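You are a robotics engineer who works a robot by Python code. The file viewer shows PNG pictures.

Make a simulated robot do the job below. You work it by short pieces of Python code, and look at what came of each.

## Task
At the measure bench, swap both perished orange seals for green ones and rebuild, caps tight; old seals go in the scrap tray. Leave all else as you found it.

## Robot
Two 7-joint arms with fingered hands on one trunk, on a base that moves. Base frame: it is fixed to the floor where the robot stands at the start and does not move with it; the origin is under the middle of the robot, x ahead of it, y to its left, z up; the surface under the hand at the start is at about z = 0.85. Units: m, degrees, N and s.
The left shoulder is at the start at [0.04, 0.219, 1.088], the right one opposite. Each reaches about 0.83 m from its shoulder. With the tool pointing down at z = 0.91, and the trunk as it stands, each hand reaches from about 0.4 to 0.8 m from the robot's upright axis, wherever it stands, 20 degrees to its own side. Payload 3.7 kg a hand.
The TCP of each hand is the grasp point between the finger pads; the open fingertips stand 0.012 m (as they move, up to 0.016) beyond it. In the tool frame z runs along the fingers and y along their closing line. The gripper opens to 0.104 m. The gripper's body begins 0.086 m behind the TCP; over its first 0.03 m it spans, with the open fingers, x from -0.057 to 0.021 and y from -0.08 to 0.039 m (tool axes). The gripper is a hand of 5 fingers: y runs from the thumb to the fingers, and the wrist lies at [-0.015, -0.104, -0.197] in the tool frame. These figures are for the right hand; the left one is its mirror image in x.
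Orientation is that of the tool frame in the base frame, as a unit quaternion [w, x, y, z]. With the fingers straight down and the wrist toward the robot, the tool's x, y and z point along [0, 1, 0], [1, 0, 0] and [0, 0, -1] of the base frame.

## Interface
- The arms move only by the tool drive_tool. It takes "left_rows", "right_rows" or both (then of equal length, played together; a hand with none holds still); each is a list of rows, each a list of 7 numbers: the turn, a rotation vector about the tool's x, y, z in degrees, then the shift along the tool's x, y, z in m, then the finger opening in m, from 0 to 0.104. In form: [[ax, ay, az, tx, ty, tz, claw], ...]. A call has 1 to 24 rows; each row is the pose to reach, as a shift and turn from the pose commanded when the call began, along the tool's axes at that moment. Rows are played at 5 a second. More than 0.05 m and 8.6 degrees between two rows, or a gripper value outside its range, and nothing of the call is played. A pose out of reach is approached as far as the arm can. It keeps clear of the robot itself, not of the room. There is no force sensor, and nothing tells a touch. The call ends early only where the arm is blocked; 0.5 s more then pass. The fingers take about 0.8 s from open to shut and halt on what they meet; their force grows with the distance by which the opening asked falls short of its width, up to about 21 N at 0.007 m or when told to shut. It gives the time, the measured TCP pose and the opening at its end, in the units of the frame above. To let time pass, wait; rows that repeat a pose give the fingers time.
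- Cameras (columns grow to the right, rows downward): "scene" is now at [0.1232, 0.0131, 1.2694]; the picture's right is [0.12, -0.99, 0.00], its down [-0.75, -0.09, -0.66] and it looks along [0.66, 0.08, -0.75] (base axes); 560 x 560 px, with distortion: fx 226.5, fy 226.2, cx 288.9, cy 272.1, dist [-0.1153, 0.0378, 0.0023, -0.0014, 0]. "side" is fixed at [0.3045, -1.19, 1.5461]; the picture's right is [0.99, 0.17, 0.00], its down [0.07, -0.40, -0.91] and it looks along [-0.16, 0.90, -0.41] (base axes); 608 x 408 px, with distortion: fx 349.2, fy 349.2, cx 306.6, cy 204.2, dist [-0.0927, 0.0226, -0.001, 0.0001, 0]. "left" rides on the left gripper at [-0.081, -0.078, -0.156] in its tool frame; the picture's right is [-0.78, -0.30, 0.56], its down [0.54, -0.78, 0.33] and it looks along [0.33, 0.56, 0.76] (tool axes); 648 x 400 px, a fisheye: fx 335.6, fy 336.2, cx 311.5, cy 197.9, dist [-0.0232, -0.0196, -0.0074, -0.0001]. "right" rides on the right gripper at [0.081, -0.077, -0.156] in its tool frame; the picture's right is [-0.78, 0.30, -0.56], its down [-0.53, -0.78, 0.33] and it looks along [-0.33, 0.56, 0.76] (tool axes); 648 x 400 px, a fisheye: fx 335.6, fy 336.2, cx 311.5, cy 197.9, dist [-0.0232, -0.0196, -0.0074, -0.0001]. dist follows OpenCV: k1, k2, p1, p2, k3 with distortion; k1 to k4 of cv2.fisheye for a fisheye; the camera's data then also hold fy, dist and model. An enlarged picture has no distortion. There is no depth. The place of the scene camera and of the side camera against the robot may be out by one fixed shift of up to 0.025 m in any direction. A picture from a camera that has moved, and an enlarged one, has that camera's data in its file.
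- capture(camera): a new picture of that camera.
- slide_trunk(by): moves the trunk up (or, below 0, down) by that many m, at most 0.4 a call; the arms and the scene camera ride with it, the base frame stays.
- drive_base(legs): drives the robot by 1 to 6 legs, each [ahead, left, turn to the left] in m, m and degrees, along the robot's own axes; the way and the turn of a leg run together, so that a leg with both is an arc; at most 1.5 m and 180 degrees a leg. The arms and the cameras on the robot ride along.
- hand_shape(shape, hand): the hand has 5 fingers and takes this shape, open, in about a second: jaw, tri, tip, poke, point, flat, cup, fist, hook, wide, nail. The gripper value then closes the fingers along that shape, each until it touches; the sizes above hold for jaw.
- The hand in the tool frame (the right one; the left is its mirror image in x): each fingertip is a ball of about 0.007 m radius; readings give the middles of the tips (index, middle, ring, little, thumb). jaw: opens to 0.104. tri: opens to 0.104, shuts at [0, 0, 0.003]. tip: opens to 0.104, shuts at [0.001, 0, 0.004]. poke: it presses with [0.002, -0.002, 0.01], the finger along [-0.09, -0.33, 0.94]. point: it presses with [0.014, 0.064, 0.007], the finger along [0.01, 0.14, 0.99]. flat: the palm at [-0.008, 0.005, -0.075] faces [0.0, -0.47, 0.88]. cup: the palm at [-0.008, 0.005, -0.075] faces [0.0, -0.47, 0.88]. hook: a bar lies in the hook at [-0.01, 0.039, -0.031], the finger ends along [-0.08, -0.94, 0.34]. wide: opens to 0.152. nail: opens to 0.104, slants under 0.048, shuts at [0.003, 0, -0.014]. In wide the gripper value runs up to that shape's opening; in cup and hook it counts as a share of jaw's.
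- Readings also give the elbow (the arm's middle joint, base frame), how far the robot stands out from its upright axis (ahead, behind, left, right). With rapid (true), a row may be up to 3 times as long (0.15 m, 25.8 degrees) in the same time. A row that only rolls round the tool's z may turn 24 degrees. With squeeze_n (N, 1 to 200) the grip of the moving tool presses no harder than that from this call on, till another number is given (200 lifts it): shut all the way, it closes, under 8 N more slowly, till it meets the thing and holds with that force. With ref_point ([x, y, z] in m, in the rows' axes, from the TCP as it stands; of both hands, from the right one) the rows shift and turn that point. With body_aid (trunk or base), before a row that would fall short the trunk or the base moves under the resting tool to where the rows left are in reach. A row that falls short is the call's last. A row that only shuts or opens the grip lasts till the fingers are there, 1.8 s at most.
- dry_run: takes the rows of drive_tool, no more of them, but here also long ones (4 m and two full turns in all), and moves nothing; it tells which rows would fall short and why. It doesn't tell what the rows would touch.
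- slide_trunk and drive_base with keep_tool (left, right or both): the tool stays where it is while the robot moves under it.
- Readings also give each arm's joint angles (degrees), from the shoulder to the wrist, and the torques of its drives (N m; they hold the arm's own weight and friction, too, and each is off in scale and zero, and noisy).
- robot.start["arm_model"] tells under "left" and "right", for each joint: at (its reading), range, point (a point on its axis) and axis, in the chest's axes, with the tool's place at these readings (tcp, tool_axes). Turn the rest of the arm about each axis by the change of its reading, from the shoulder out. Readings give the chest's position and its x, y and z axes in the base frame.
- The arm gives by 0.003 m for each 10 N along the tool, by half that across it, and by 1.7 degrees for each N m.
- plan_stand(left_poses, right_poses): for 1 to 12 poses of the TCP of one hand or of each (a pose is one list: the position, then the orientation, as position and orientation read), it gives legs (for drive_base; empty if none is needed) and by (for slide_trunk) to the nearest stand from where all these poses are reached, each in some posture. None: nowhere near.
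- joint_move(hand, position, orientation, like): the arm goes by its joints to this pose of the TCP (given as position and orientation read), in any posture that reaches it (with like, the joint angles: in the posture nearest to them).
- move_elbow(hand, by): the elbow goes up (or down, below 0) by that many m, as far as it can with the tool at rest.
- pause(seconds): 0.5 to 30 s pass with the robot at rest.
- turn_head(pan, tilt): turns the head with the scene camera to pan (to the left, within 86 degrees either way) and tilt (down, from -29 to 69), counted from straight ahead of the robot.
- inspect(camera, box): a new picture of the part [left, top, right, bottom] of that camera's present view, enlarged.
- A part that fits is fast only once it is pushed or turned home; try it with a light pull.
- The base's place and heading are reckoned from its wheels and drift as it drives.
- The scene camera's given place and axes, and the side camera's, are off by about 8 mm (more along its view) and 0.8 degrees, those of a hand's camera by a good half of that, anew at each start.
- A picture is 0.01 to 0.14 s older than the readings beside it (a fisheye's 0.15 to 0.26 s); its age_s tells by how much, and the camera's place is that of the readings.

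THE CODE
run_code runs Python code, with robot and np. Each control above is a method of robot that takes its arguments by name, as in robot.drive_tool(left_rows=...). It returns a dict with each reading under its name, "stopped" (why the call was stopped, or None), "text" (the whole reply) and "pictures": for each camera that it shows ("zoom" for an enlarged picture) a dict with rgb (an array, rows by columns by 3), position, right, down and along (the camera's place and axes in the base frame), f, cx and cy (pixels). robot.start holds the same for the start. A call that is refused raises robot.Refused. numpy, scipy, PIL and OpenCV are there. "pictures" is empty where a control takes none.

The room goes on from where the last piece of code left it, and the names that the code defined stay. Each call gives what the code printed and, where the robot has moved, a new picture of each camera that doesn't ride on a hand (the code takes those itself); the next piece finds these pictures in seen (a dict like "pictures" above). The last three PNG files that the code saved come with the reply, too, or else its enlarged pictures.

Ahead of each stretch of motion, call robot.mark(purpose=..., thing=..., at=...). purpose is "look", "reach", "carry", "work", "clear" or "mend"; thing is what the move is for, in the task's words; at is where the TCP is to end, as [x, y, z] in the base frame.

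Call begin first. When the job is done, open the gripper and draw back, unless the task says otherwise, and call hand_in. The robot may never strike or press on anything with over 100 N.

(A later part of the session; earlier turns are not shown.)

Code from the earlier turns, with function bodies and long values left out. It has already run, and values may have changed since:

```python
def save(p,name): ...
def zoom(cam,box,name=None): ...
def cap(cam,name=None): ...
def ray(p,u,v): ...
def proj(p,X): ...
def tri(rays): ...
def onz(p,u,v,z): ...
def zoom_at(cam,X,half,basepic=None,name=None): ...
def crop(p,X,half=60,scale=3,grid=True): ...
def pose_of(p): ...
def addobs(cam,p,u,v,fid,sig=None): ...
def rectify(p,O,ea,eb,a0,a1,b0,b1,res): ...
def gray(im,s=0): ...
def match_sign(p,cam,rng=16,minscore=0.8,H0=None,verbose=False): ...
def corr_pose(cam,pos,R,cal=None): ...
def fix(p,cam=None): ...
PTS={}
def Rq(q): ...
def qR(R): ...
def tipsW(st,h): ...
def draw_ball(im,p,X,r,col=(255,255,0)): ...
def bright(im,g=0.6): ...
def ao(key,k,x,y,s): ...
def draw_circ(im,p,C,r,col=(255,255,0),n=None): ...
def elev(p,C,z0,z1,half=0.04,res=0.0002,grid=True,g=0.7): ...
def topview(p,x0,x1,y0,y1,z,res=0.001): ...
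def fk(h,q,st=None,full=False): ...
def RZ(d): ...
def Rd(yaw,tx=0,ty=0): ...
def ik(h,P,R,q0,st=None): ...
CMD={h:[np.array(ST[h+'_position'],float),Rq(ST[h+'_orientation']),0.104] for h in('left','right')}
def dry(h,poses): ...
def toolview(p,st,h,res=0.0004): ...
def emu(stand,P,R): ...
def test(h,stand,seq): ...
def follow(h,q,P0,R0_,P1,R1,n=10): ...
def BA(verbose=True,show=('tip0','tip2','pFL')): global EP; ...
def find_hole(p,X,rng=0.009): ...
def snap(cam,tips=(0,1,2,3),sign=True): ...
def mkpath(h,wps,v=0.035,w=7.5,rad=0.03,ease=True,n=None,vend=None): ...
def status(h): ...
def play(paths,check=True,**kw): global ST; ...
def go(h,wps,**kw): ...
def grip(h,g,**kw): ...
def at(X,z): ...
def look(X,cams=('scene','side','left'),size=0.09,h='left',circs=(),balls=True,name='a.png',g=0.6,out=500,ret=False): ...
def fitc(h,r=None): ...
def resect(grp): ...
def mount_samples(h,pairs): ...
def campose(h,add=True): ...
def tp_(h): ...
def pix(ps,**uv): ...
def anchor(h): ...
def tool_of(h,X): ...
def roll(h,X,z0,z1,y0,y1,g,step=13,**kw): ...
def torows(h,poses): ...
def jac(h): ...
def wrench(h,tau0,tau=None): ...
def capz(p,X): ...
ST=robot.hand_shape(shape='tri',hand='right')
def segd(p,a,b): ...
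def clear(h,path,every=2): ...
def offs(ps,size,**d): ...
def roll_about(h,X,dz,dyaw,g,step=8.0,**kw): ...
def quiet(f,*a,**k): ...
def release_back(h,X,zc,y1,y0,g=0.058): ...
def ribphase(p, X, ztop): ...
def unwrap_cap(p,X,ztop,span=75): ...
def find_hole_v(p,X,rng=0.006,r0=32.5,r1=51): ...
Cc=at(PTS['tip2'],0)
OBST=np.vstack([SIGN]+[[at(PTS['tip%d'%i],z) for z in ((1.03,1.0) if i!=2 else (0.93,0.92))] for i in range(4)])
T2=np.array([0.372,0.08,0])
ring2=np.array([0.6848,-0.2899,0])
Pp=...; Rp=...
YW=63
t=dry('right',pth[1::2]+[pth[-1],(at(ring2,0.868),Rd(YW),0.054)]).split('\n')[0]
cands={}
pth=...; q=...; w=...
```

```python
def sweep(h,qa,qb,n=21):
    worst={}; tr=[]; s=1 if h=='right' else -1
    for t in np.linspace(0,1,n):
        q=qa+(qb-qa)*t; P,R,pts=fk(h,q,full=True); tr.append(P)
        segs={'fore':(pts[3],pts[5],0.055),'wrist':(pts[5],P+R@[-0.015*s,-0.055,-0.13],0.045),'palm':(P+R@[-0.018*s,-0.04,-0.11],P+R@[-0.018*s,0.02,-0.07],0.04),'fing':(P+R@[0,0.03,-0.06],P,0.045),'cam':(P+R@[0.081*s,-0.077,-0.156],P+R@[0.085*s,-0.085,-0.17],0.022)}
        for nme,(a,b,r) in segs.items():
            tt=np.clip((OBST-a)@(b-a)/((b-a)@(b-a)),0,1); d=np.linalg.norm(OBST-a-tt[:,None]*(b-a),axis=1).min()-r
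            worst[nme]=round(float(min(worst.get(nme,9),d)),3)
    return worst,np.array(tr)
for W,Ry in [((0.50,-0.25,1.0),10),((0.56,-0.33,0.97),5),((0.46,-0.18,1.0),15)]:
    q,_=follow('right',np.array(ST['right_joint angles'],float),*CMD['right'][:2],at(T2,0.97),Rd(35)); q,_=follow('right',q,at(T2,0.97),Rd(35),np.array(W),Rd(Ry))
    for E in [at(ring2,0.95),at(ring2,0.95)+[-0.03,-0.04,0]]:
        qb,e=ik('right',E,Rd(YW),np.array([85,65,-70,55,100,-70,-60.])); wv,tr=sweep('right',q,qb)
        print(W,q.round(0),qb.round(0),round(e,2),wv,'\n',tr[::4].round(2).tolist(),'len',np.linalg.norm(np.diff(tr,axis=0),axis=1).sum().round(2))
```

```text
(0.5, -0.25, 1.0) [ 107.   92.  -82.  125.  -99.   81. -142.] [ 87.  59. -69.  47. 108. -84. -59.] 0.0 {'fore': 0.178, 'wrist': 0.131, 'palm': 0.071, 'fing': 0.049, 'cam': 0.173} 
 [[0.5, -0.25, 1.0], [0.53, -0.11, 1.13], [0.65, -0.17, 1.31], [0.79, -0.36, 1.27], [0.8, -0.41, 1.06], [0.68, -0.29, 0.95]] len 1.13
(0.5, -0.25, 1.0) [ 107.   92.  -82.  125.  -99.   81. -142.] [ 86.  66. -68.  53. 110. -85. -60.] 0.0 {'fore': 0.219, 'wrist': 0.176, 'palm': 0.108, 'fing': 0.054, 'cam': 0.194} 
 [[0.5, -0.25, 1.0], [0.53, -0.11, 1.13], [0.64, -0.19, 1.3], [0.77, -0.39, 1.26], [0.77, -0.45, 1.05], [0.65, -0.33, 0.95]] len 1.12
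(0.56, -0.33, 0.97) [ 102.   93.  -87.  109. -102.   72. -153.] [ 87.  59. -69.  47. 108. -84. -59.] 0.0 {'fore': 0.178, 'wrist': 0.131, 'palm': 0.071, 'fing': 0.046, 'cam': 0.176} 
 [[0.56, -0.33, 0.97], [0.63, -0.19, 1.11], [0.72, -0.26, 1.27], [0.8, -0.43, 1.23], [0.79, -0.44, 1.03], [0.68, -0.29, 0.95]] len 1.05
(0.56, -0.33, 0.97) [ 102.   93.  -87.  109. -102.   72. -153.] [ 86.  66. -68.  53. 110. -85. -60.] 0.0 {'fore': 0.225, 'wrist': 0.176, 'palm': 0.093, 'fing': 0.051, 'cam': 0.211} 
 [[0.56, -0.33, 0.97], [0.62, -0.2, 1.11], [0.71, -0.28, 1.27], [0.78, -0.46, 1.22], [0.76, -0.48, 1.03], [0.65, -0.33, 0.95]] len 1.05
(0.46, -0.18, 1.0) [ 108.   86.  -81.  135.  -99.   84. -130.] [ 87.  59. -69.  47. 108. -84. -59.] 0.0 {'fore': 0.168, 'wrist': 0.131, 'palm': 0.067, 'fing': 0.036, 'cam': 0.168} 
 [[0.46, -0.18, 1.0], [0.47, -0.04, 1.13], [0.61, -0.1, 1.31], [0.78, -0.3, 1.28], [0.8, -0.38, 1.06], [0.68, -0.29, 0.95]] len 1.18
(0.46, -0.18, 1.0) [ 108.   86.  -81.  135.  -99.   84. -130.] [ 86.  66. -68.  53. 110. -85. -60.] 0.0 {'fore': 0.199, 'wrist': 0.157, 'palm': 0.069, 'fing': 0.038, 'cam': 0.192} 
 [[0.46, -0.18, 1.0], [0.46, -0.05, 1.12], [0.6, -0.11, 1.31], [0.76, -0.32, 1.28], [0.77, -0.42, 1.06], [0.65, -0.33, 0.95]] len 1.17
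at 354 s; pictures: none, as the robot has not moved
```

```python
for nm in 'abd':
    pth=cands[nm]; base=pth[2::3]+[pth[-1],(at(ring2,0.868),Rd(YW),0.054)]
    n=len(base)
    for yc in (20,45,63):
        t=dry('right',base+[(at(ring2,0.96),Rd(YW),0),(np.array([0.55,-0.25,1.05]),Rd(YW),0),(np.array([0.48,-0.03,1.08]),Rd((YW+yc)/2),0),(at(Cc,1.07),Rd(yc),0),(at(Cc,0.935),Rd(yc),0)]).split('\n')[0]
        print(nm,n,yc,t[:170])
    for d in (20,-20,-40): print('   yaw',YW+d,dry('right',base+[(at(ring2,0.868),Rd(YW+d),0.054)]).split('\n')[0][:130])
```

```text
a 13 20 right hand would fall short: row 15, 16, 17, 18 (row 15: joint 2, 5 at its end (1 is at the shoulder); short by 0.022 m and 1.0 degrees; another posture of the arm reache
a 13 45 right hand would fall short: row 15, 16, 17, 18 (row 15: joint 2, 5 at its end (1 is at the shoulder); short by 0.022 m and 1.0 degrees; another posture of the arm reache
a 13 63 right hand would fall short: row 15, 16, 17, 18 (row 15: joint 2, 5 at its end (1 is at the shoulder); short by 0.022 m and 1.0 degrees; another posture of the arm reache
   yaw 83 right hand would fall short: row 14 (row 14: joint 1 at its end (1 is at the shoulder); short by 0.001 m and 14.0 degrees; another
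   yaw 43 every row is in reach
   yaw 23 every row is in reach
b 13 20 right hand would fall short: row 15, 16, 17, 18 (row 15: joint 2, 5 at its end (1 is at the shoulder); short by 0.022 m and 1.0 degrees; another posture of the arm reache
b 13 45 right hand would fall short: row 15, 16, 17, 18 (row 15: joint 2, 5 at its end (1 is at the shoulder); short by 0.022 m and 1.0 degrees; another posture of the arm reache
b 13 63 right hand would fall short: row 15, 16, 17, 18 (row 15: joint 2, 5 at its end (1 is at the shoulder); short by 0.022 m and 1.0 degrees; another posture of the arm reache
   yaw 83 right hand would fall short: row 14 (row 14: joint 1 at its end (1 is at the shoulder); short by 0.002 m and 14.0 degrees; another
   yaw 43 every row is in reach
   yaw 23 every row is in reach
d 13 20 right hand would fall short: row 15, 16, 17, 18 (row 15: joint 2, 5 at its end (1 is at the shoulder); short by 0.022 m and 1.0 degrees; another posture of the arm reache
d 13 45 right hand would fall short: row 15, 16, 17, 18 (row 15: joint 2, 5 at its end (1 is at the shoulder); short by 0.022 m and 1.0 degrees; another posture of the arm reache
d 13 63 right hand would fall short: row 15, 16, 17, 18 (row 15: joint 2, 5 at its end (1 is at the shoulder); short by 0.022 m and 1.0 degrees; another posture of the arm reache
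   yaw 83 right hand would fall short: row 14 (row 14: joint 1 at its end (1 is at the shoulder); short by 0.001 m and 14.0 degrees; another
   yaw 43 every row is in reach
   yaw 23 every row is in reach
at 354 s; pictures: scene, side
```

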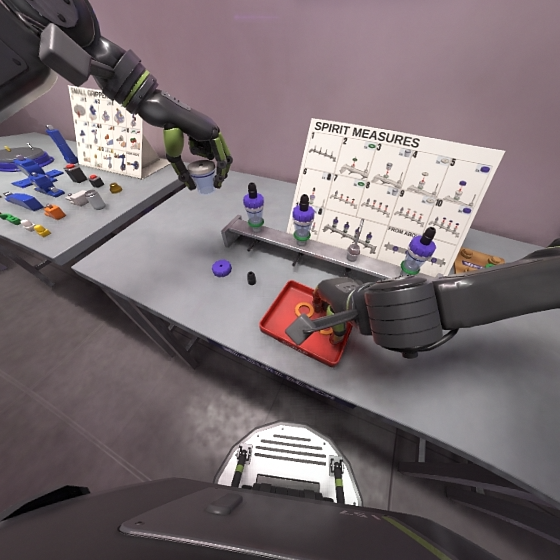

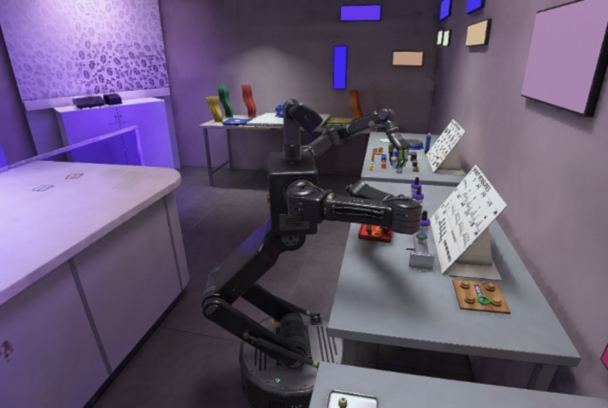

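```python
qT,_=follow('right',np.array(ST['right_joint angles'],float),*CMD['right'][:2],at(T2,0.965),Rd(35),n=3)
W2=np.array([0.48,-0.2,1.01]); qW,_=follow('right',qT,at(T2,0.965),Rd(35),W2,Rd(12),n=5)
best=[]
for S,ys,ps_ in [((0.50,-0.26,1.0),12,0),((0.58,-0.30,1.02),12,25),((0.62,-0.33,1.03),12,35),((0.62,-0.30,1.08),15,45),((0.58,-0.36,1.0),5,25)]:
    qa,e=follow('right',qW,W2,Rd(12),np.array(S),Rd(ys,-ps_),n=4)
    for E,ye,pe in [((0.68,-0.30,0.95),63,0),((0.69,-0.32,0.98),55,20),((0.71,-0.34,1.0),45,35),((0.66,-0.40,1.0),45,25)]:
        qb,e2=ik('right',np.array(E),Rd(ye,-pe),np.array([90,75,-80,70,110,-50,-60.]))
        wv,tr=sweep('right',qa,qb,n=15); a,b=tr[0],tr[-1]; dev=max(segd(p,a,b) for p in tr)
        print(S,ps_,E,pe,qa.round(0),qb.round(0),round(e+e2,1),'dev',round(dev,2),'len',np.linalg.norm(np.diff(tr,axis=0),axis=1).sum().round(2),'minclr',min(wv.values()),'zmin',tr[:,2].min().round(2),'xmax',tr[:,0].max().round(2))
```

```text
(0.5, -0.26, 1.0) 0 (0.68, -0.3, 0.95) 0 [ 107.   94.  -83.  124.  -98.   80. -146.] [ 94.  61. -82.  48. 116. -81. -61.] 0.0 dev 0.35 len 1.09 minclr 0.058 zmin 0.95 xmax 0.81
(0.5, -0.26, 1.0) 0 (0.69, -0.32, 0.98) 20 [ 107.   94.  -83.  124.  -98.   80. -146.] [ 87.  70. -74.  51. 131. -70. -64.] 0.0 dev 0.32 len 1.06 minclr 0.065 zmin 0.98 xmax 0.79
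(0.5, -0.26, 1.0) 0 (0.71, -0.34, 1.0) 35 [ 107.   94.  -83.  124.  -98.   80. -146.] [ 79.  76. -70.  56. 146. -55. -69.] 0.0 dev 0.3 len 1.0 minclr 0.066 zmin 0.99 xmax 0.78
(0.5, -0.26, 1.0) 0 (0.66, -0.4, 1.0) 25 [ 107.   94.  -83.  124.  -98.   80. -146.] [ 87.  82. -76.  56. 137. -66. -64.] 0.0 dev 0.31 len 1.03 minclr 0.072 zmin 0.99 xmax 0.75
(0.58, -0.3, 1.02) 25 (0.68, -0.3, 0.95) 0 [ 105.  101.  -89.  119. -111.   48. -151.] [ 94.  61. -82.  48. 116. -81. -61.] 0.0 dev 0.31 len 0.94 minclr 0.058 zmin 0.95 xmax 0.78
(0.58, -0.3, 1.02) 25 (0.69, -0.32, 0.98) 20 [ 105.  101.  -89.  119. -111.   48. -151.] [ 87.  70. -74.  51. 131. -70. -64.] 0.0 dev 0.28 len 0.91 minclr 0.072 zmin 0.97 xmax 0.76
(0.58, -0.3, 1.02) 25 (0.71, -0.34, 1.0) 35 [ 105.  101.  -89.  119. -111.   48. -151.] [ 79.  76. -70.  56. 146. -55. -69.] 0.0 dev 0.24 len 0.83 minclr 0.075 zmin 0.98 xmax 0.76
(0.58, -0.3, 1.02) 25 (0.66, -0.4, 1.0) 25 [ 105.  101.  -89.  119. -111.   48. -151.] [ 87.  82. -76.  56. 137. -66. -64.] 0.0 dev 0.25 len 0.88 minclr 0.079 zmin 0.98 xmax 0.72
(0.62, -0.33, 1.03) 35 (0.68, -0.3, 0.95) 0 [ 104.  102.  -93.  112. -114.   32. -154.] [ 94.  61. -82.  48. 116. -81. -61.] 0.0 dev 0.28 len 0.87 minclr 0.058 zmin 0.94 xmax 0.77
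(0.62, -0.33, 1.03) 35 (0.69, -0.32, 0.98) 20 [ 104.  102.  -93.  112. -114.   32. -154.] [ 87.  70. -74.  51. 131. -70. -64.] 0.0 dev 0.27 len 0.84 minclr 0.083 zmin 0.96 xmax 0.75
(0.62, -0.33, 1.03) 35 (0.71, -0.34, 1.0) 35 [ 104.  102.  -93.  112. -114.   32. -154.] [ 79.  76. -70.  56. 146. -55. -69.] 0.0 dev 0.23 len 0.76 minclr 0.083 zmin 0.97 xmax 0.75
(0.62, -0.33, 1.03) 35 (0.66, -0.4, 1.0) 25 [ 104.  102.  -93.  112. -114.   32. -154.] [ 87.  82. -76.  56. 137. -66. -64.] 0.0 dev 0.24 len 0.81 minclr 0.093 zmin 0.97 xmax 0.71
(0.62, -0.3, 1.08) 45 (0.68, -0.3, 0.95) 0 [ 107.  102.  -93.  116. -121.   26. -147.] [ 94.  61. -82.  48. 116. -81. -61.] 0.0 dev 0.27 len 0.87 minclr 0.058 zmin 0.94 xmax 0.77
(0.62, -0.3, 1.08) 45 (0.69, -0.32, 0.98) 20 [ 107.  102.  -93.  116. -121.   26. -147.] [ 87.  70. -74.  51. 131. -70. -64.] 0.0 dev 0.27 len 0.84 minclr 0.087 zmin 0.96 xmax 0.75
(0.62, -0.3, 1.08) 45 (0.71, -0.34, 1.0) 35 [ 107.  102.  -93.  116. -121.   26. -147.] [ 79.  76. -70.  56. 146. -55. -69.] 0.0 dev 0.23 len 0.75 minclr 0.087 zmin 0.98 xmax 0.75
(0.62, -0.3, 1.08) 45 (0.66, -0.4, 1.0) 25 [ 107.  102.  -93.  116. -121.   26. -147.] [ 87.  82. -76.  56. 137. -66. -64.] 0.0 dev 0.25 len 0.81 minclr 0.091 zmin 0.98 xmax 0.71
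(0.58, -0.36, 1.0) 25 (0.68, -0.3, 0.95) 0 [ 105.  106.  -92.  116. -114.   45. -152.] [ 94.  61. -82.  48. 116. -81. -61.] 0.0 dev 0.3 len 0.93 minclr 0.058 zmin 0.94 xmax 0.77
(0.58, -0.36, 1.0) 25 (0.69, -0.32, 0.98) 20 [ 105.  106.  -92.  116. -114.   45. -152.] [ 87.  70. -74.  51. 131. -70. -64.] 0.0 dev 0.28 len 0.9 minclr 0.095 zmin 0.96 xmax 0.75
(0.58, -0.36, 1.0) 25 (0.71, -0.34, 1.0) 35 [ 105.  106.  -92.  116. -114.   45. -152.] [ 79.  76. -70.  56. 146. -55. -69.] 0.0 dev 0.24 len 0.82 minclr 0.096 zmin 0.98 xmax 0.75
(0.58, -0.36, 1.0) 25 (0.66, -0.4, 1.0) 25 [ 105.  106.  -92.  116. -114.   45. -152.] [ 87.  82. -76.  56. 137. -66. -64.] 0.0 dev 0.25 len 0.86 minclr 0.104 zmin 0.98 xmax 0.71
at 354 s; pictures: none, as the robot has not moved
```

```python
YW=0; G=0.056
thumb=np.array([0,-0.0358,0]); Pth=ring2-Rd(YW)@thumb
cen=np.mean([PTS[k] for k in('pFL','pFR','pBL','pBR')],0); goal=at(cen,0)+[-0.008,0,0]; print('centre',cen,'goal',goal)
w=[(at(T2,0.965),Rd(35),G),(np.array([0.47,-0.17,1.0]),Rd(12),G),(at(Pth,0.96)+[-0.03,0,0],Rd(YW),G),(at(Pth,0.89),Rd(YW),G)]
pth=mkpath('right',w,v=[0.03,0.042,0.04,0.02],rad=0.045); print(len(pth))
t=dry('right',pth[1::2]+[pth[-1],(at(Pth,0.87),Rd(YW),G),(at(Pth+goal-ring2,0.87),Rd(YW),G),(at(goal,0.87),Rd(YW),G)]).split('\n')[0]; print(t)
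clear('right',pth+[(at(Pth+goal-ring2,0.87),Rd(YW),G)])
if 'short' not in t:
    robot.mark(purpose='reach',thing='green seal lying on the board',at=at(Pth,0.871).tolist())
    play({'right':pth}); tp_('right'); tfreeR=ST['right_joint torques']
    ps=look(at(ring2,0.873),cams=('scene','side','right'),h='right',size=0.09,circs=[(at(ring2,0.8633),0.0193),(at(ring2,0.8633),0.012)],name='b.png')
```

```text
centre [ 0.681  -0.2623  0.8719] goal [ 0.673  -0.2623  0.    ]
22
every row is in reach
right {'upper': (0.178, 0, 'tip3'), 'fore': (0.082, 22, 'sign'), 'wrist': (0.061, 22, 'sign'), 'palm': (0.041, 6, 'tip3'), 'cam': (0.023, 22, 'sign')} [  89.   65.  -93.   79. -111.   55. -143.]
right t 358.7 P [ 0.7207 -0.2906  0.8888] err mm [ 0.1 -0.7 -1.2] deg [ 0.16 -0.16  0.  ] gap 0.055 q [91.2, 65.2, -92.2, 74.1, -106.5, 55.6, -150.3] tau [11.96, 0.44, 8.1, 1.95, -0.27, -0.63, -0.03]
   tips [[8.9, 35.2, 4.5], [-9.3, 35.1, 4.3], [-0.2, -35.6, 3.2]]
   by camera [ 0.7226 -0.2903  0.8908] err [ 2.  -0.4  0.8] [ 0.05 -0.09  0.08]
at 359 s; pictures: scene, side, b.png
```

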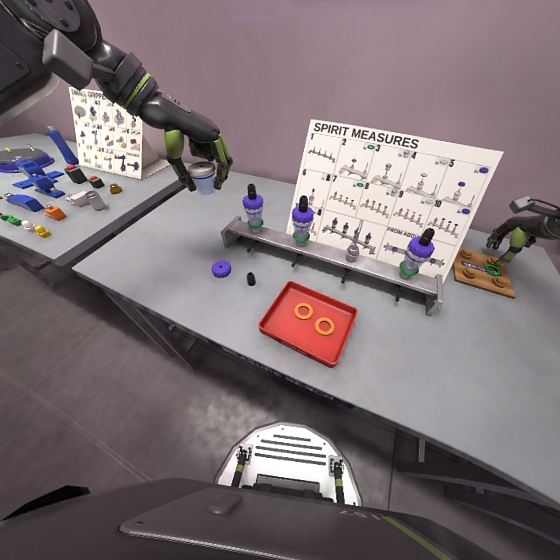

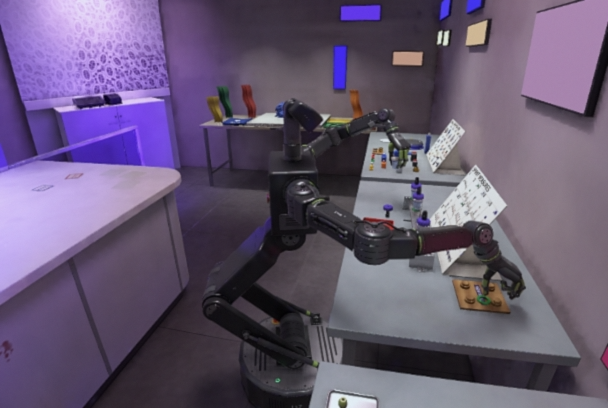

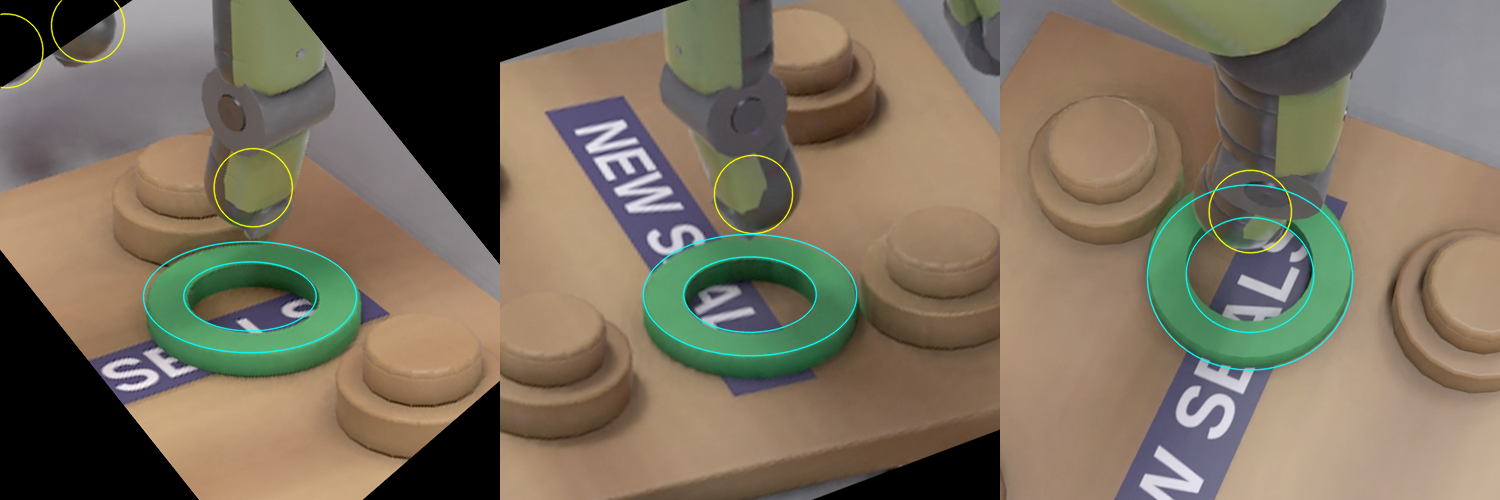

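```python
tip=pix(ps,scene=(250,240),side=(249,239)); dz=CMD['right'][0][2]-tip[2]; print('tip below aim',dz)
zdrag=float(np.clip(0.8585+dz,0.869,0.873)); print(zdrag)
d=goal-ring2; u=d/np.linalg.norm(d); Pth=Pth+[-0.0008,0,0]; Pend=Pth+d+u*0.0044
go('right',[(at(Pth,zdrag),None,G)],v=0.006); wrench('right',tfreeR)
pp=look(at(ring2,0.866),cams=('scene','side','right'),h='right',size=0.07,balls=False,name='a.png')
robot.mark(purpose='work',thing='green seal lying on the board',at=at(Pend,zdrag).tolist())
go('right',[(at(Pend,zdrag),None,G)],v=0.006); wrench('right',tfreeR)
ps=look(at(goal,0.866),cams=('scene','side','right'),h='right',size=0.11,balls=False,circs=[(at(goal,0.8633),0.0193)],name='b.png')
```

```text
[ 0.6847 -0.2898  0.8752] [0.11 0.11]
tip below aim 0.014825417642473693
0.873
right t 360.6 P [ 0.7203 -0.2886  0.8725] err mm [ 0.5  1.3 -0.5] deg [ 0.16 -0.16 -0.  ] gap 0.055 q [89.4, 65.2, -92.6, 74.4, -107.4, 53.6, -149.0] tau [12.07, 0.04, 8.13, 1.53, -0.19, -0.53, -0.03]
   tips [[8.9, 35.2, 4.5], [-9.3, 35.1, 4.3], [-0.2, -35.6, 3.2]]
   hand exerts F [ 0.2 -0.3  0.3] M [0.06 0.16 0.03]
right t 362.8 P [ 0.7064 -0.2579  0.8731] err mm [0.2 0.4 0.1] deg [ 0.16 -0.16 -0.  ] gap 0.055 q [89.5, 65.1, -92.8, 81.0, -111.8, 55.7, -141.4] tau [11.29, 0.63, 8.27, 1.69, -0.25, -0.54, -0.07]
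   tips [[8.9, 35.2, 4.5], [-9.3, 35.1, 4.3], [-0.2, -35.6, 3.2]]
   hand exerts F [ 0.1 -0.5 -0.5] M [0.06 0.06 0.06]
at 363 s; pictures: scene, side, a.png, b.png
```

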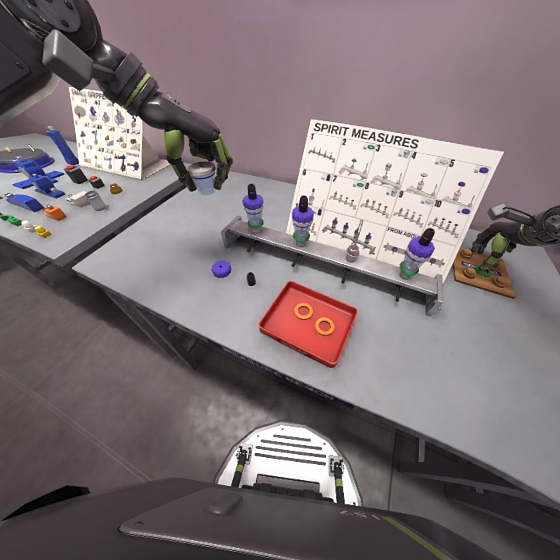

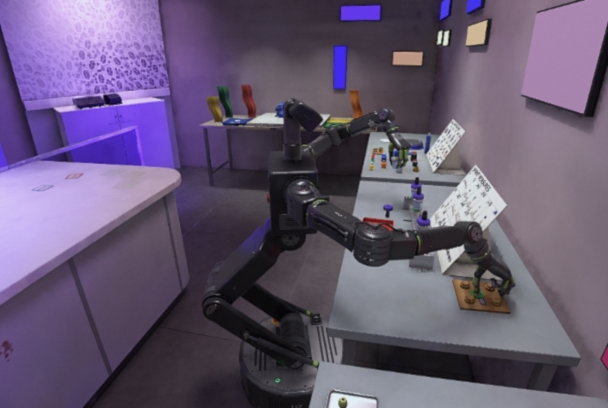

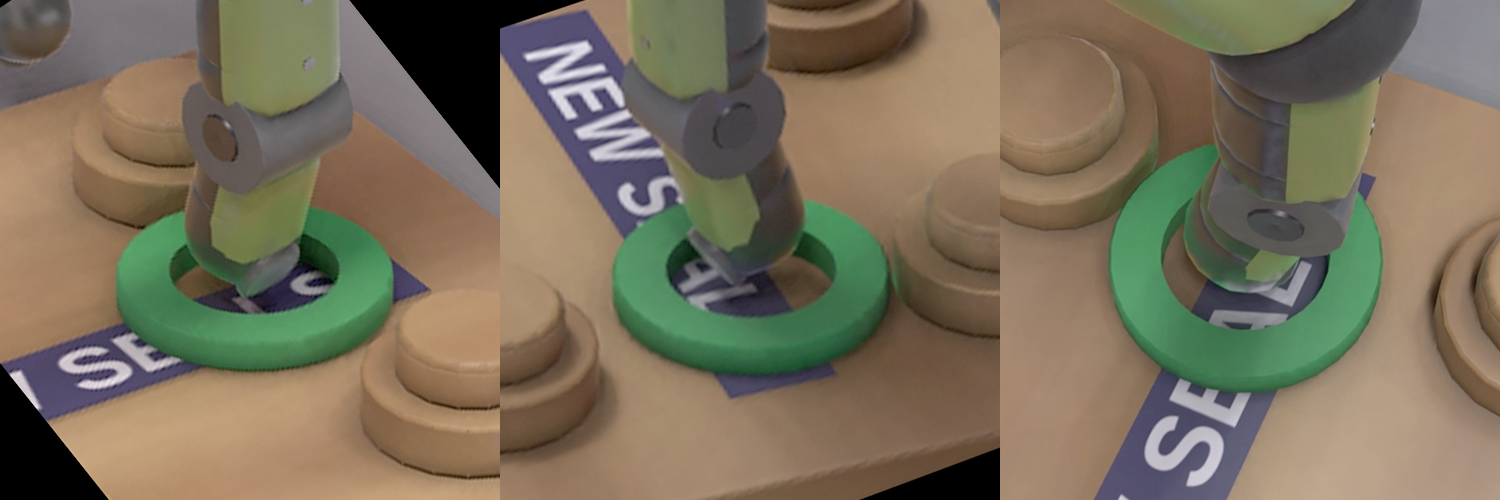

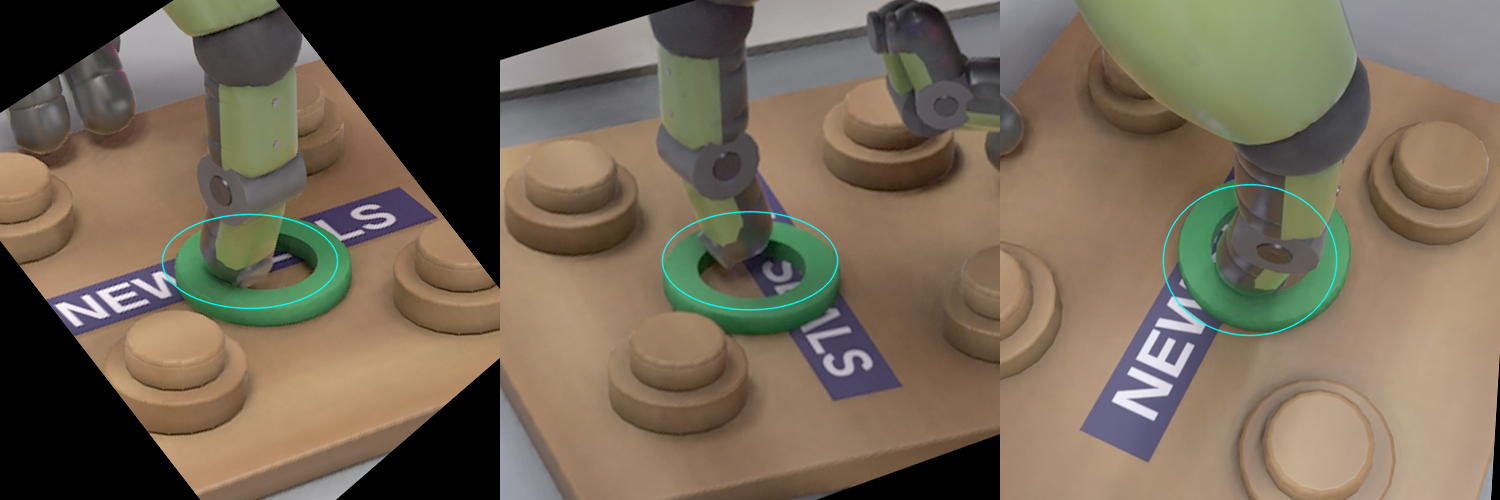

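```python
r2=pix(ps,scene=(264,263),side=(252,271)); print(onz(ps['scene'],264,263,0.8633),onz(ps['side'],252,271,0.8633))
r2=at((onz(ps['scene'],264,263,0.8633)+onz(ps['side'],252,271,0.8633))/2,0)
Rg=Rd(7,1.5); robot.mark(purpose='reach',thing='green seal lying on the board',at=at(r2,0.871).tolist())
tg=r2+[-0.0003,-0.0003,0]
go('right',[(at(Pend,0.895)+[0.001,-0.003,0],None,G),(at(tg,0.897),Rg,0.052),(at(tg,0.882),Rg,0.052),(at(tg,0.8712),Rg,0.052)],v=[0.009,0.014,0.008,0.004],rad=0.008); tp_('right'); wrench('right',tfreeR)
ps=look(at(r2,0.866),cams=('scene','side','right'),h='right',size=0.09,circs=[(at(r2,0.8633),0.0193)],name='b.png')
```

```text
[ 0.6722 -0.2654  0.8621] [0.29 0.29]
[ 0.6702 -0.2643  0.8633] [ 0.6719 -0.2666  0.8633]
right t 365.4 P [ 0.6707 -0.2647  0.8708] err mm [-0.   1.1 -0.4] deg [ 0.17  0.05 -0.19] gap 0.052 q [88.8, 71.1, -91.6, 87.6, -107.6, 55.6, -149.2] tau [10.05, 0.14, 9.09, 1.69, -0.19, -0.62, -0.06]
   tips [[9.3, 33.1, 4.0], [-9.0, 33.7, 3.7], [-0.4, -33.3, 3.2]]
   by camera [ 0.6716 -0.2635  0.8719] err [0.8 2.3 0.7] [ 0.04  0.22 -0.14]
   hand exerts F [ 0.9  0.  -1.3] M [0.08 0.1  0.09]
at 365 s; pictures: scene, side, b.png
```

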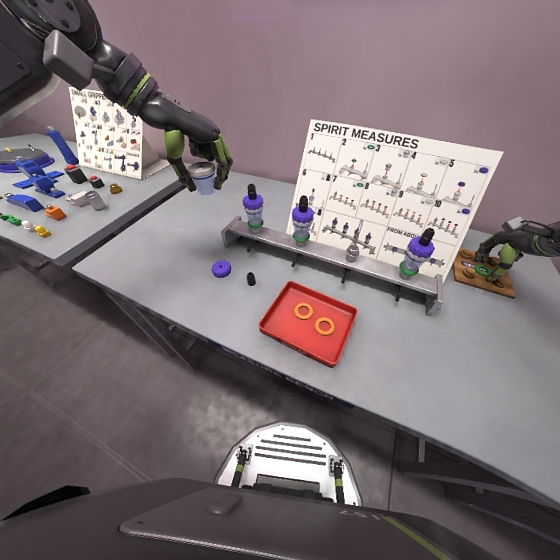

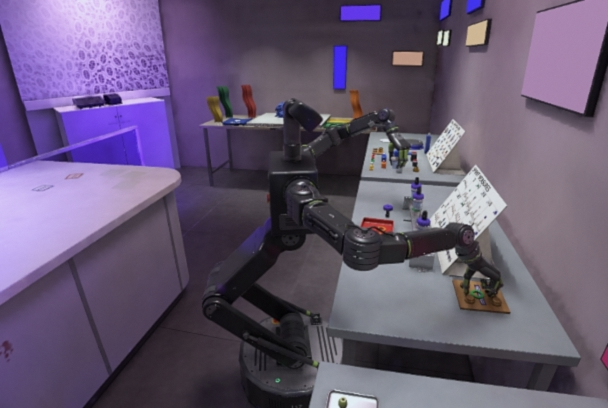

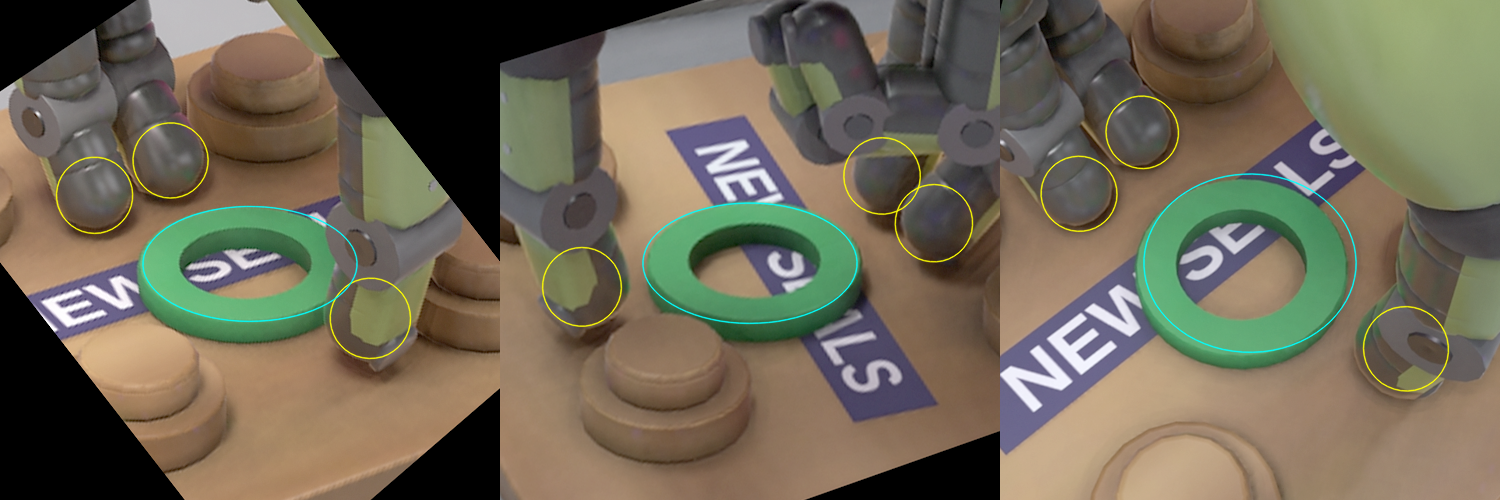

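```python
import inspect as _ins
print(CMD)
status('right'); status('left')
```

```text
{'left': [array([0.44, 0.35, 1.07]), array([[ 0.766 ,  0.6428,  0.    ],
       [ 0.6428, -0.766 ,  0.    ],
       [ 0.    ,  0.    , -1.    ]]), 0], 'right': [array([ 0.6707, -0.2658,  0.8712]), array([[-0.1219,  0.9922, -0.026 ],
       [ 0.9925,  0.1218, -0.0032],
       [ 0.    , -0.0262, -0.9997]]), 0.052]}
right t 365.4 P [ 0.6707 -0.2647  0.8708] err mm [-0.   1.1 -0.4] deg [ 0.17  0.05 -0.19] gap 0.052 q [88.8, 71.1, -91.6, 87.6, -107.6, 55.6, -149.2] tau [10.05, 0.14, 9.09, 1.69, -0.19, -0.62, -0.06]
   tips [[9.3, 33.1, 4.0], [-9.0, 33.7, 3.7], [-0.4, -33.3, 3.2]]
left t 365.4 P [0.4413 0.3485 1.0704] err mm [ 1.3 -1.5  0.4] deg [ 0.11  0.04 -0.12] gap 0.026 q [104.4, 52.5, -77.2, 89.2, 114.4, -80.4, -23.8] tau [11.55, -1.65, 8.46, -0.59, 0.35, 0.93, 0.03]
   tips [[-9.3, 19.6, 3.4], [7.6, 19.0, 3.8], [0.2, -24.1, 2.8]]
at 365 s; pictures: none, as the robot has not moved
```

```python
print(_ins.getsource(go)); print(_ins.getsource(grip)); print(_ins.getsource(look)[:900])
ps=look(at(r2,0.863),cams=('scene','side','right'),h='right',size=0.10,circs=[(at(r2,0.8633),0.0193)],balls=True,name='a.png')
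p=cap('scene'); save(bright(p['rgb'],0.7),'b.png')
```

```text
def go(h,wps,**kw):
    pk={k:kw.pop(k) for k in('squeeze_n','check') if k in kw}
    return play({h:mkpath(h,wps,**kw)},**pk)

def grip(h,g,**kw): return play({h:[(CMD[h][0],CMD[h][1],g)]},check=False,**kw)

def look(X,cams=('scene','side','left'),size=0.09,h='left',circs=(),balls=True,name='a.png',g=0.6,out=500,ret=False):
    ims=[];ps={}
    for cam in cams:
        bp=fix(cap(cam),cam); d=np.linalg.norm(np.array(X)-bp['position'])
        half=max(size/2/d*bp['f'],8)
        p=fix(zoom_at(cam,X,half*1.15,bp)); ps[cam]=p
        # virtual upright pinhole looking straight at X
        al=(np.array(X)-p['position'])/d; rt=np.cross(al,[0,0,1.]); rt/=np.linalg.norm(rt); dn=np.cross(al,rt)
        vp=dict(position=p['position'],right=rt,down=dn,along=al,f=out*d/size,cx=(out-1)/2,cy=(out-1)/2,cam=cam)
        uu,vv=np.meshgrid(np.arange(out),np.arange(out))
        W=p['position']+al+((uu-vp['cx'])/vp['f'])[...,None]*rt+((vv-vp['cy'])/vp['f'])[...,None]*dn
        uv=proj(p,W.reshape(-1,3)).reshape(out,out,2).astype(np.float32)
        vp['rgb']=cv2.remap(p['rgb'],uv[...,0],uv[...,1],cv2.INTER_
at 365 s; pictures: a.png, b.png
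```

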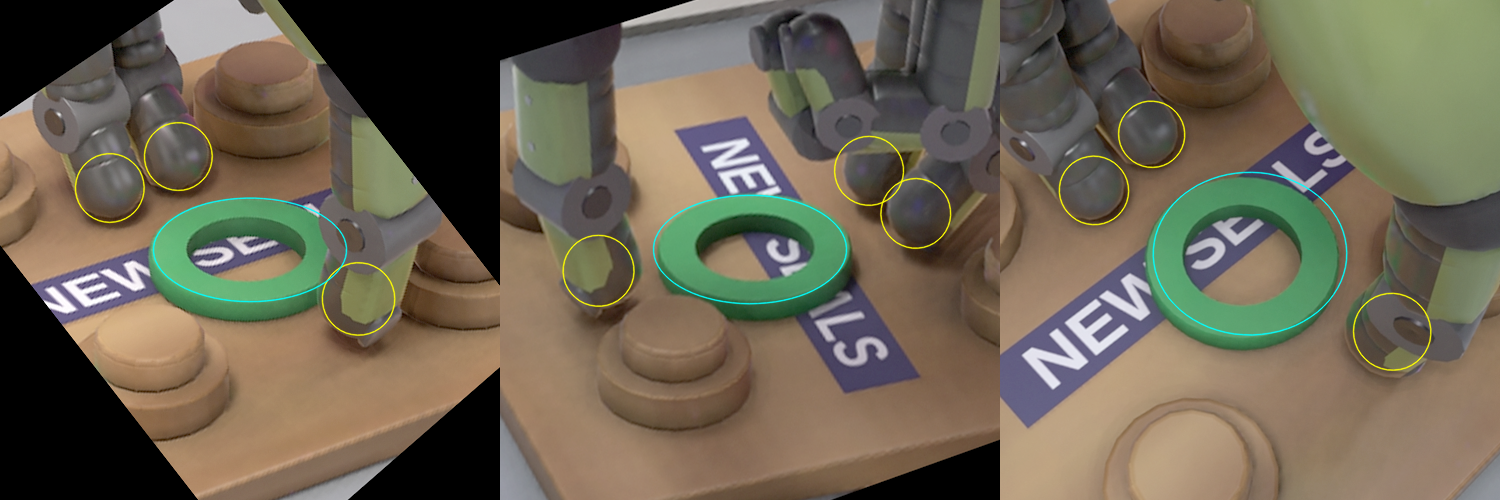

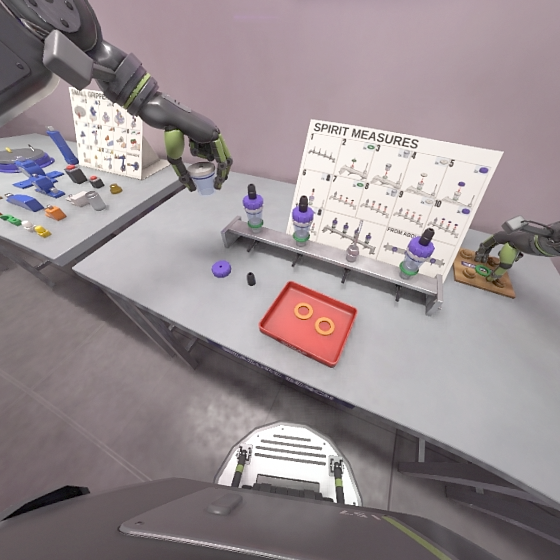

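```python
P,R,_=CMD['right']
robot.mark(purpose='reach',thing='second green seal',at=list(map(float,P+[0,0,-0.0007])))
P1=P+[0,0,-0.0007]
play({'right':[(P1,R,0.048),(P1,R,0.0)]},check=False,squeeze_n=6)
fitc('right')
ps=look(at(r2,0.863),cams=('scene','side','right'),h='right',size=0.08,circs=[(at(r2,0.8633),0.0193)],balls=True,name='a.png')
```

```text
right t 366.9 P [ 0.6707 -0.2644  0.8703] err mm [-0.   1.4 -0.2] deg [ 0.17  0.05 -0.19] gap 0.0311 q [88.7, 71.1, -91.6, 87.6, -107.6, 55.5, -149.2] tau [8.83, 0.51, 7.56, 1.6, -0.14, -0.31, -0.07]
   tips [[9.4, 20.9, 4.7], [-9.4, 21.9, 2.9], [-0.8, -22.0, 2.5]]
   grip centre tool mm [-1.1  0.7] radius 15.7 world [ 0.6715 -0.2654  0.8669]
at 367 s; pictures: scene, side, a.png
```

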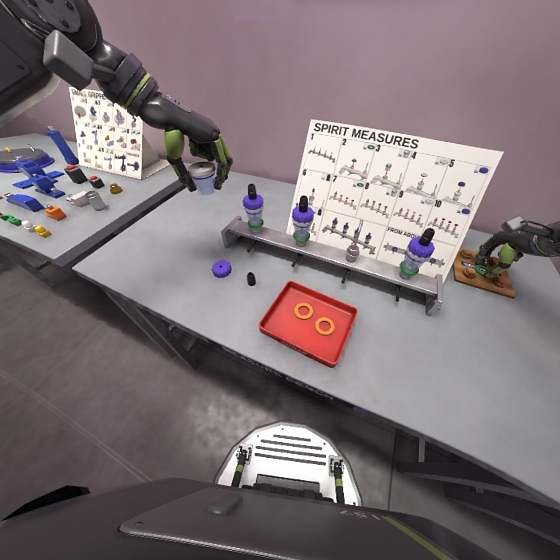

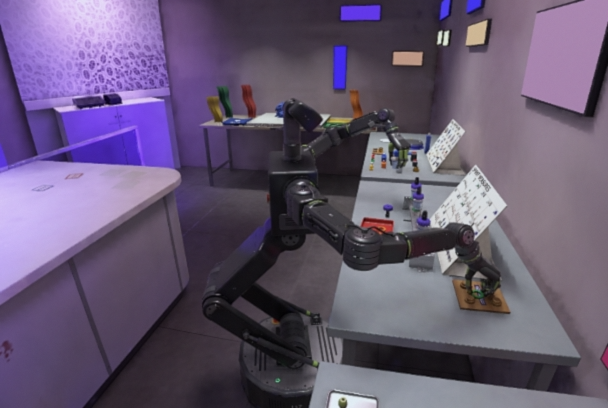

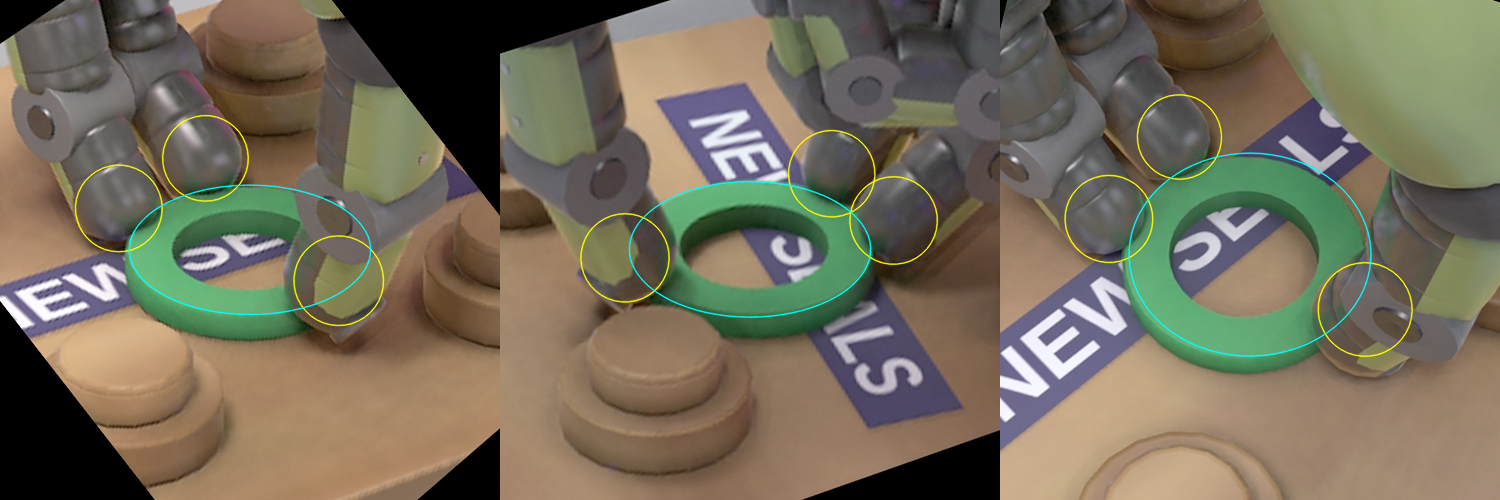

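```python
P,R,_=CMD['right']
robot.mark(purpose='carry',thing='second green seal',at=list(map(float,P+[0,0,0.012])))
play({'right':[(P+[0,0,dz],R,0.0) for dz in (0.002,0.005,0.009,0.012)]},check=False)
fitc('right')
ps=look(at(r2,0.870),cams=('scene','side','right'),h='right',size=0.08,circs=[(at(r2,0.8753),0.0193)],balls=True,name='a.png')
```

```text
right t 368.2 P [ 0.6709 -0.2655  0.8832] err mm [0.2 0.3 0.7] deg [ 0.17  0.05 -0.19] gap 0.0233 q [89.8, 71.3, -90.8, 87.9, -106.9, 57.3, -149.9] tau [10.63, 0.15, 9.22, 1.33, -0.05, -0.53, -0.13]
   tips [[7.6, 18.2, 4.2], [-8.7, 18.8, 3.8], [-0.6, -18.6, 3.2]]
   grip centre tool mm [-1.2  0.8] radius 12.5 world [ 0.6718 -0.2666  0.8794]
at 368 s; pictures: scene, side, a.png
```

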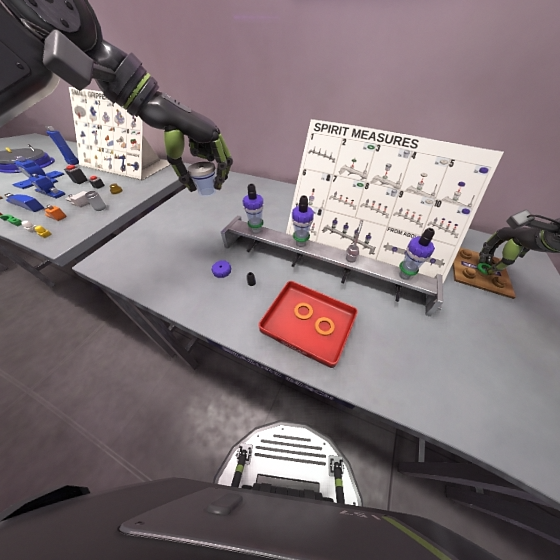

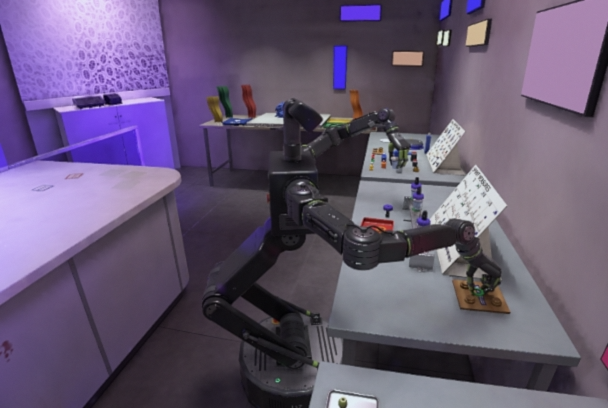

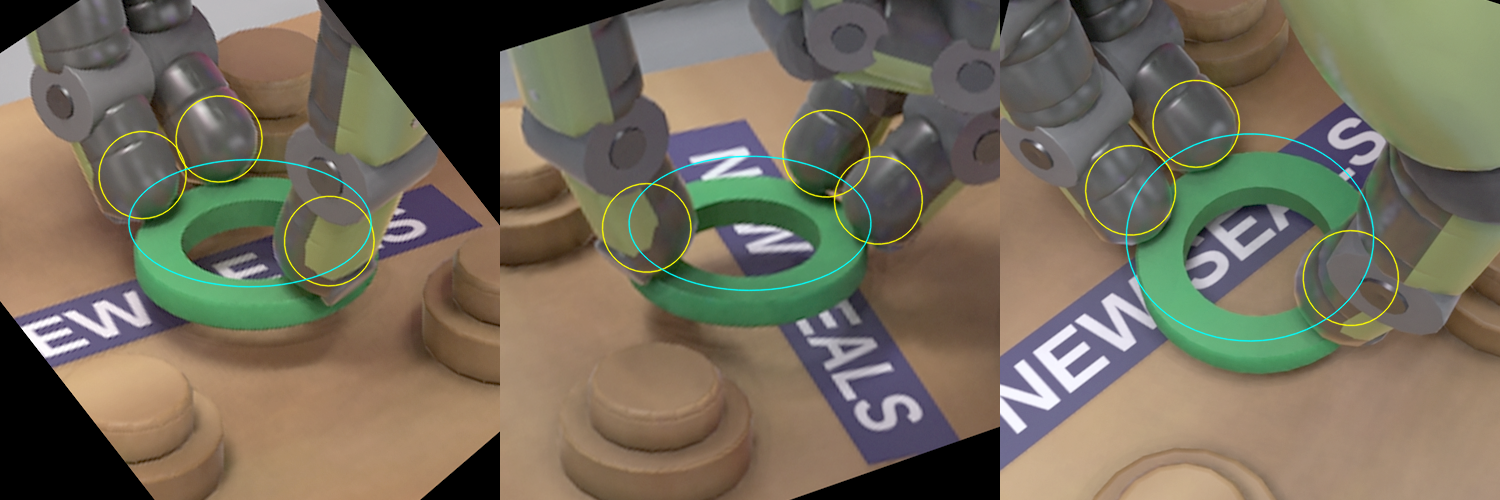

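```python
ps=look(at(r2,0.873),cams=('scene','side','right'),h='right',size=0.06,circs=[],balls=False,name='a.png',out=660,g=0.5)
print(ST['right_fingertips'])
```

```text
[[0.0076, 0.0182, 0.0042], [-0.0087, 0.0188, 0.0038], [-0.0248, -0.0054, -0.0617], [-0.0358, -0.0055, -0.0681], [-0.0006, -0.0186, 0.0032]]
at 368 s; pictures: a.png
```

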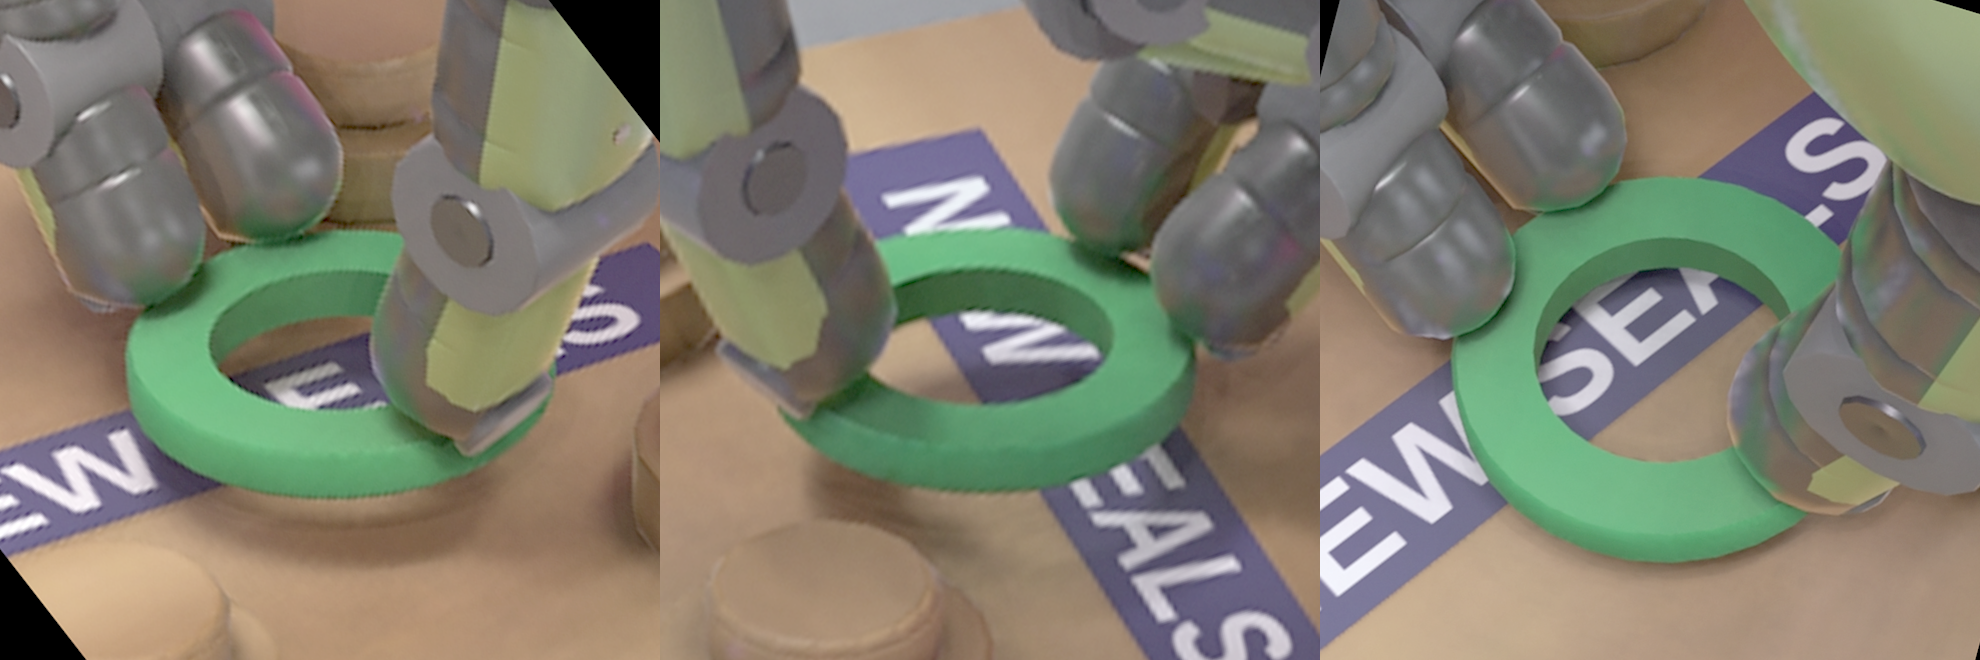

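```python
ps0=ps
ST=robot.pause(seconds=3)
status('right')
ps=look(at(r2,0.873),cams=('scene','side','right'),h='right',size=0.06,circs=[],balls=False,name='a.png',out=660,g=0.5)
def gmask(im):
    im=im.astype(int); return ((im[...,1]-im[...,0])>25)&((im[...,1]-im[...,2])>8)
for c in ('scene','side','right'):
    for q in (ps0,ps):
        m=gmask(q[c]['rgb']); ys,xs=np.nonzero(m[250:]) 
        col=m[:,310:350]; yb=[np.nonzero(col[:,k])[0].max() for k in range(40)]
        print(c,xs.mean().round(2),ys.mean().round(2),np.mean(yb))
```

```text
right t 371.2 P [ 0.6709 -0.2656  0.883 ] err mm [0.2 0.2 0.5] deg [ 0.17  0.05 -0.19] gap 0.0233 q [89.8, 71.3, -90.8, 87.8, -107.0, 57.3, -149.8] tau [10.02, 0.17, 8.75, 1.44, -0.08, -0.59, -0.08]
   tips [[7.6, 18.2, 4.2], [-8.7, 18.8, 3.8], [-0.6, -18.6, 3.2]]
scene 276.91 133.75 496.1
scene 277.73 133.93 496.825
side 364.86 138.23 488.425
side 364.6 138.85 490.325
right 296.48 167.32 560.0
right 298.22 166.79 561.175
at 371 s; pictures: scene, side, a.png
```

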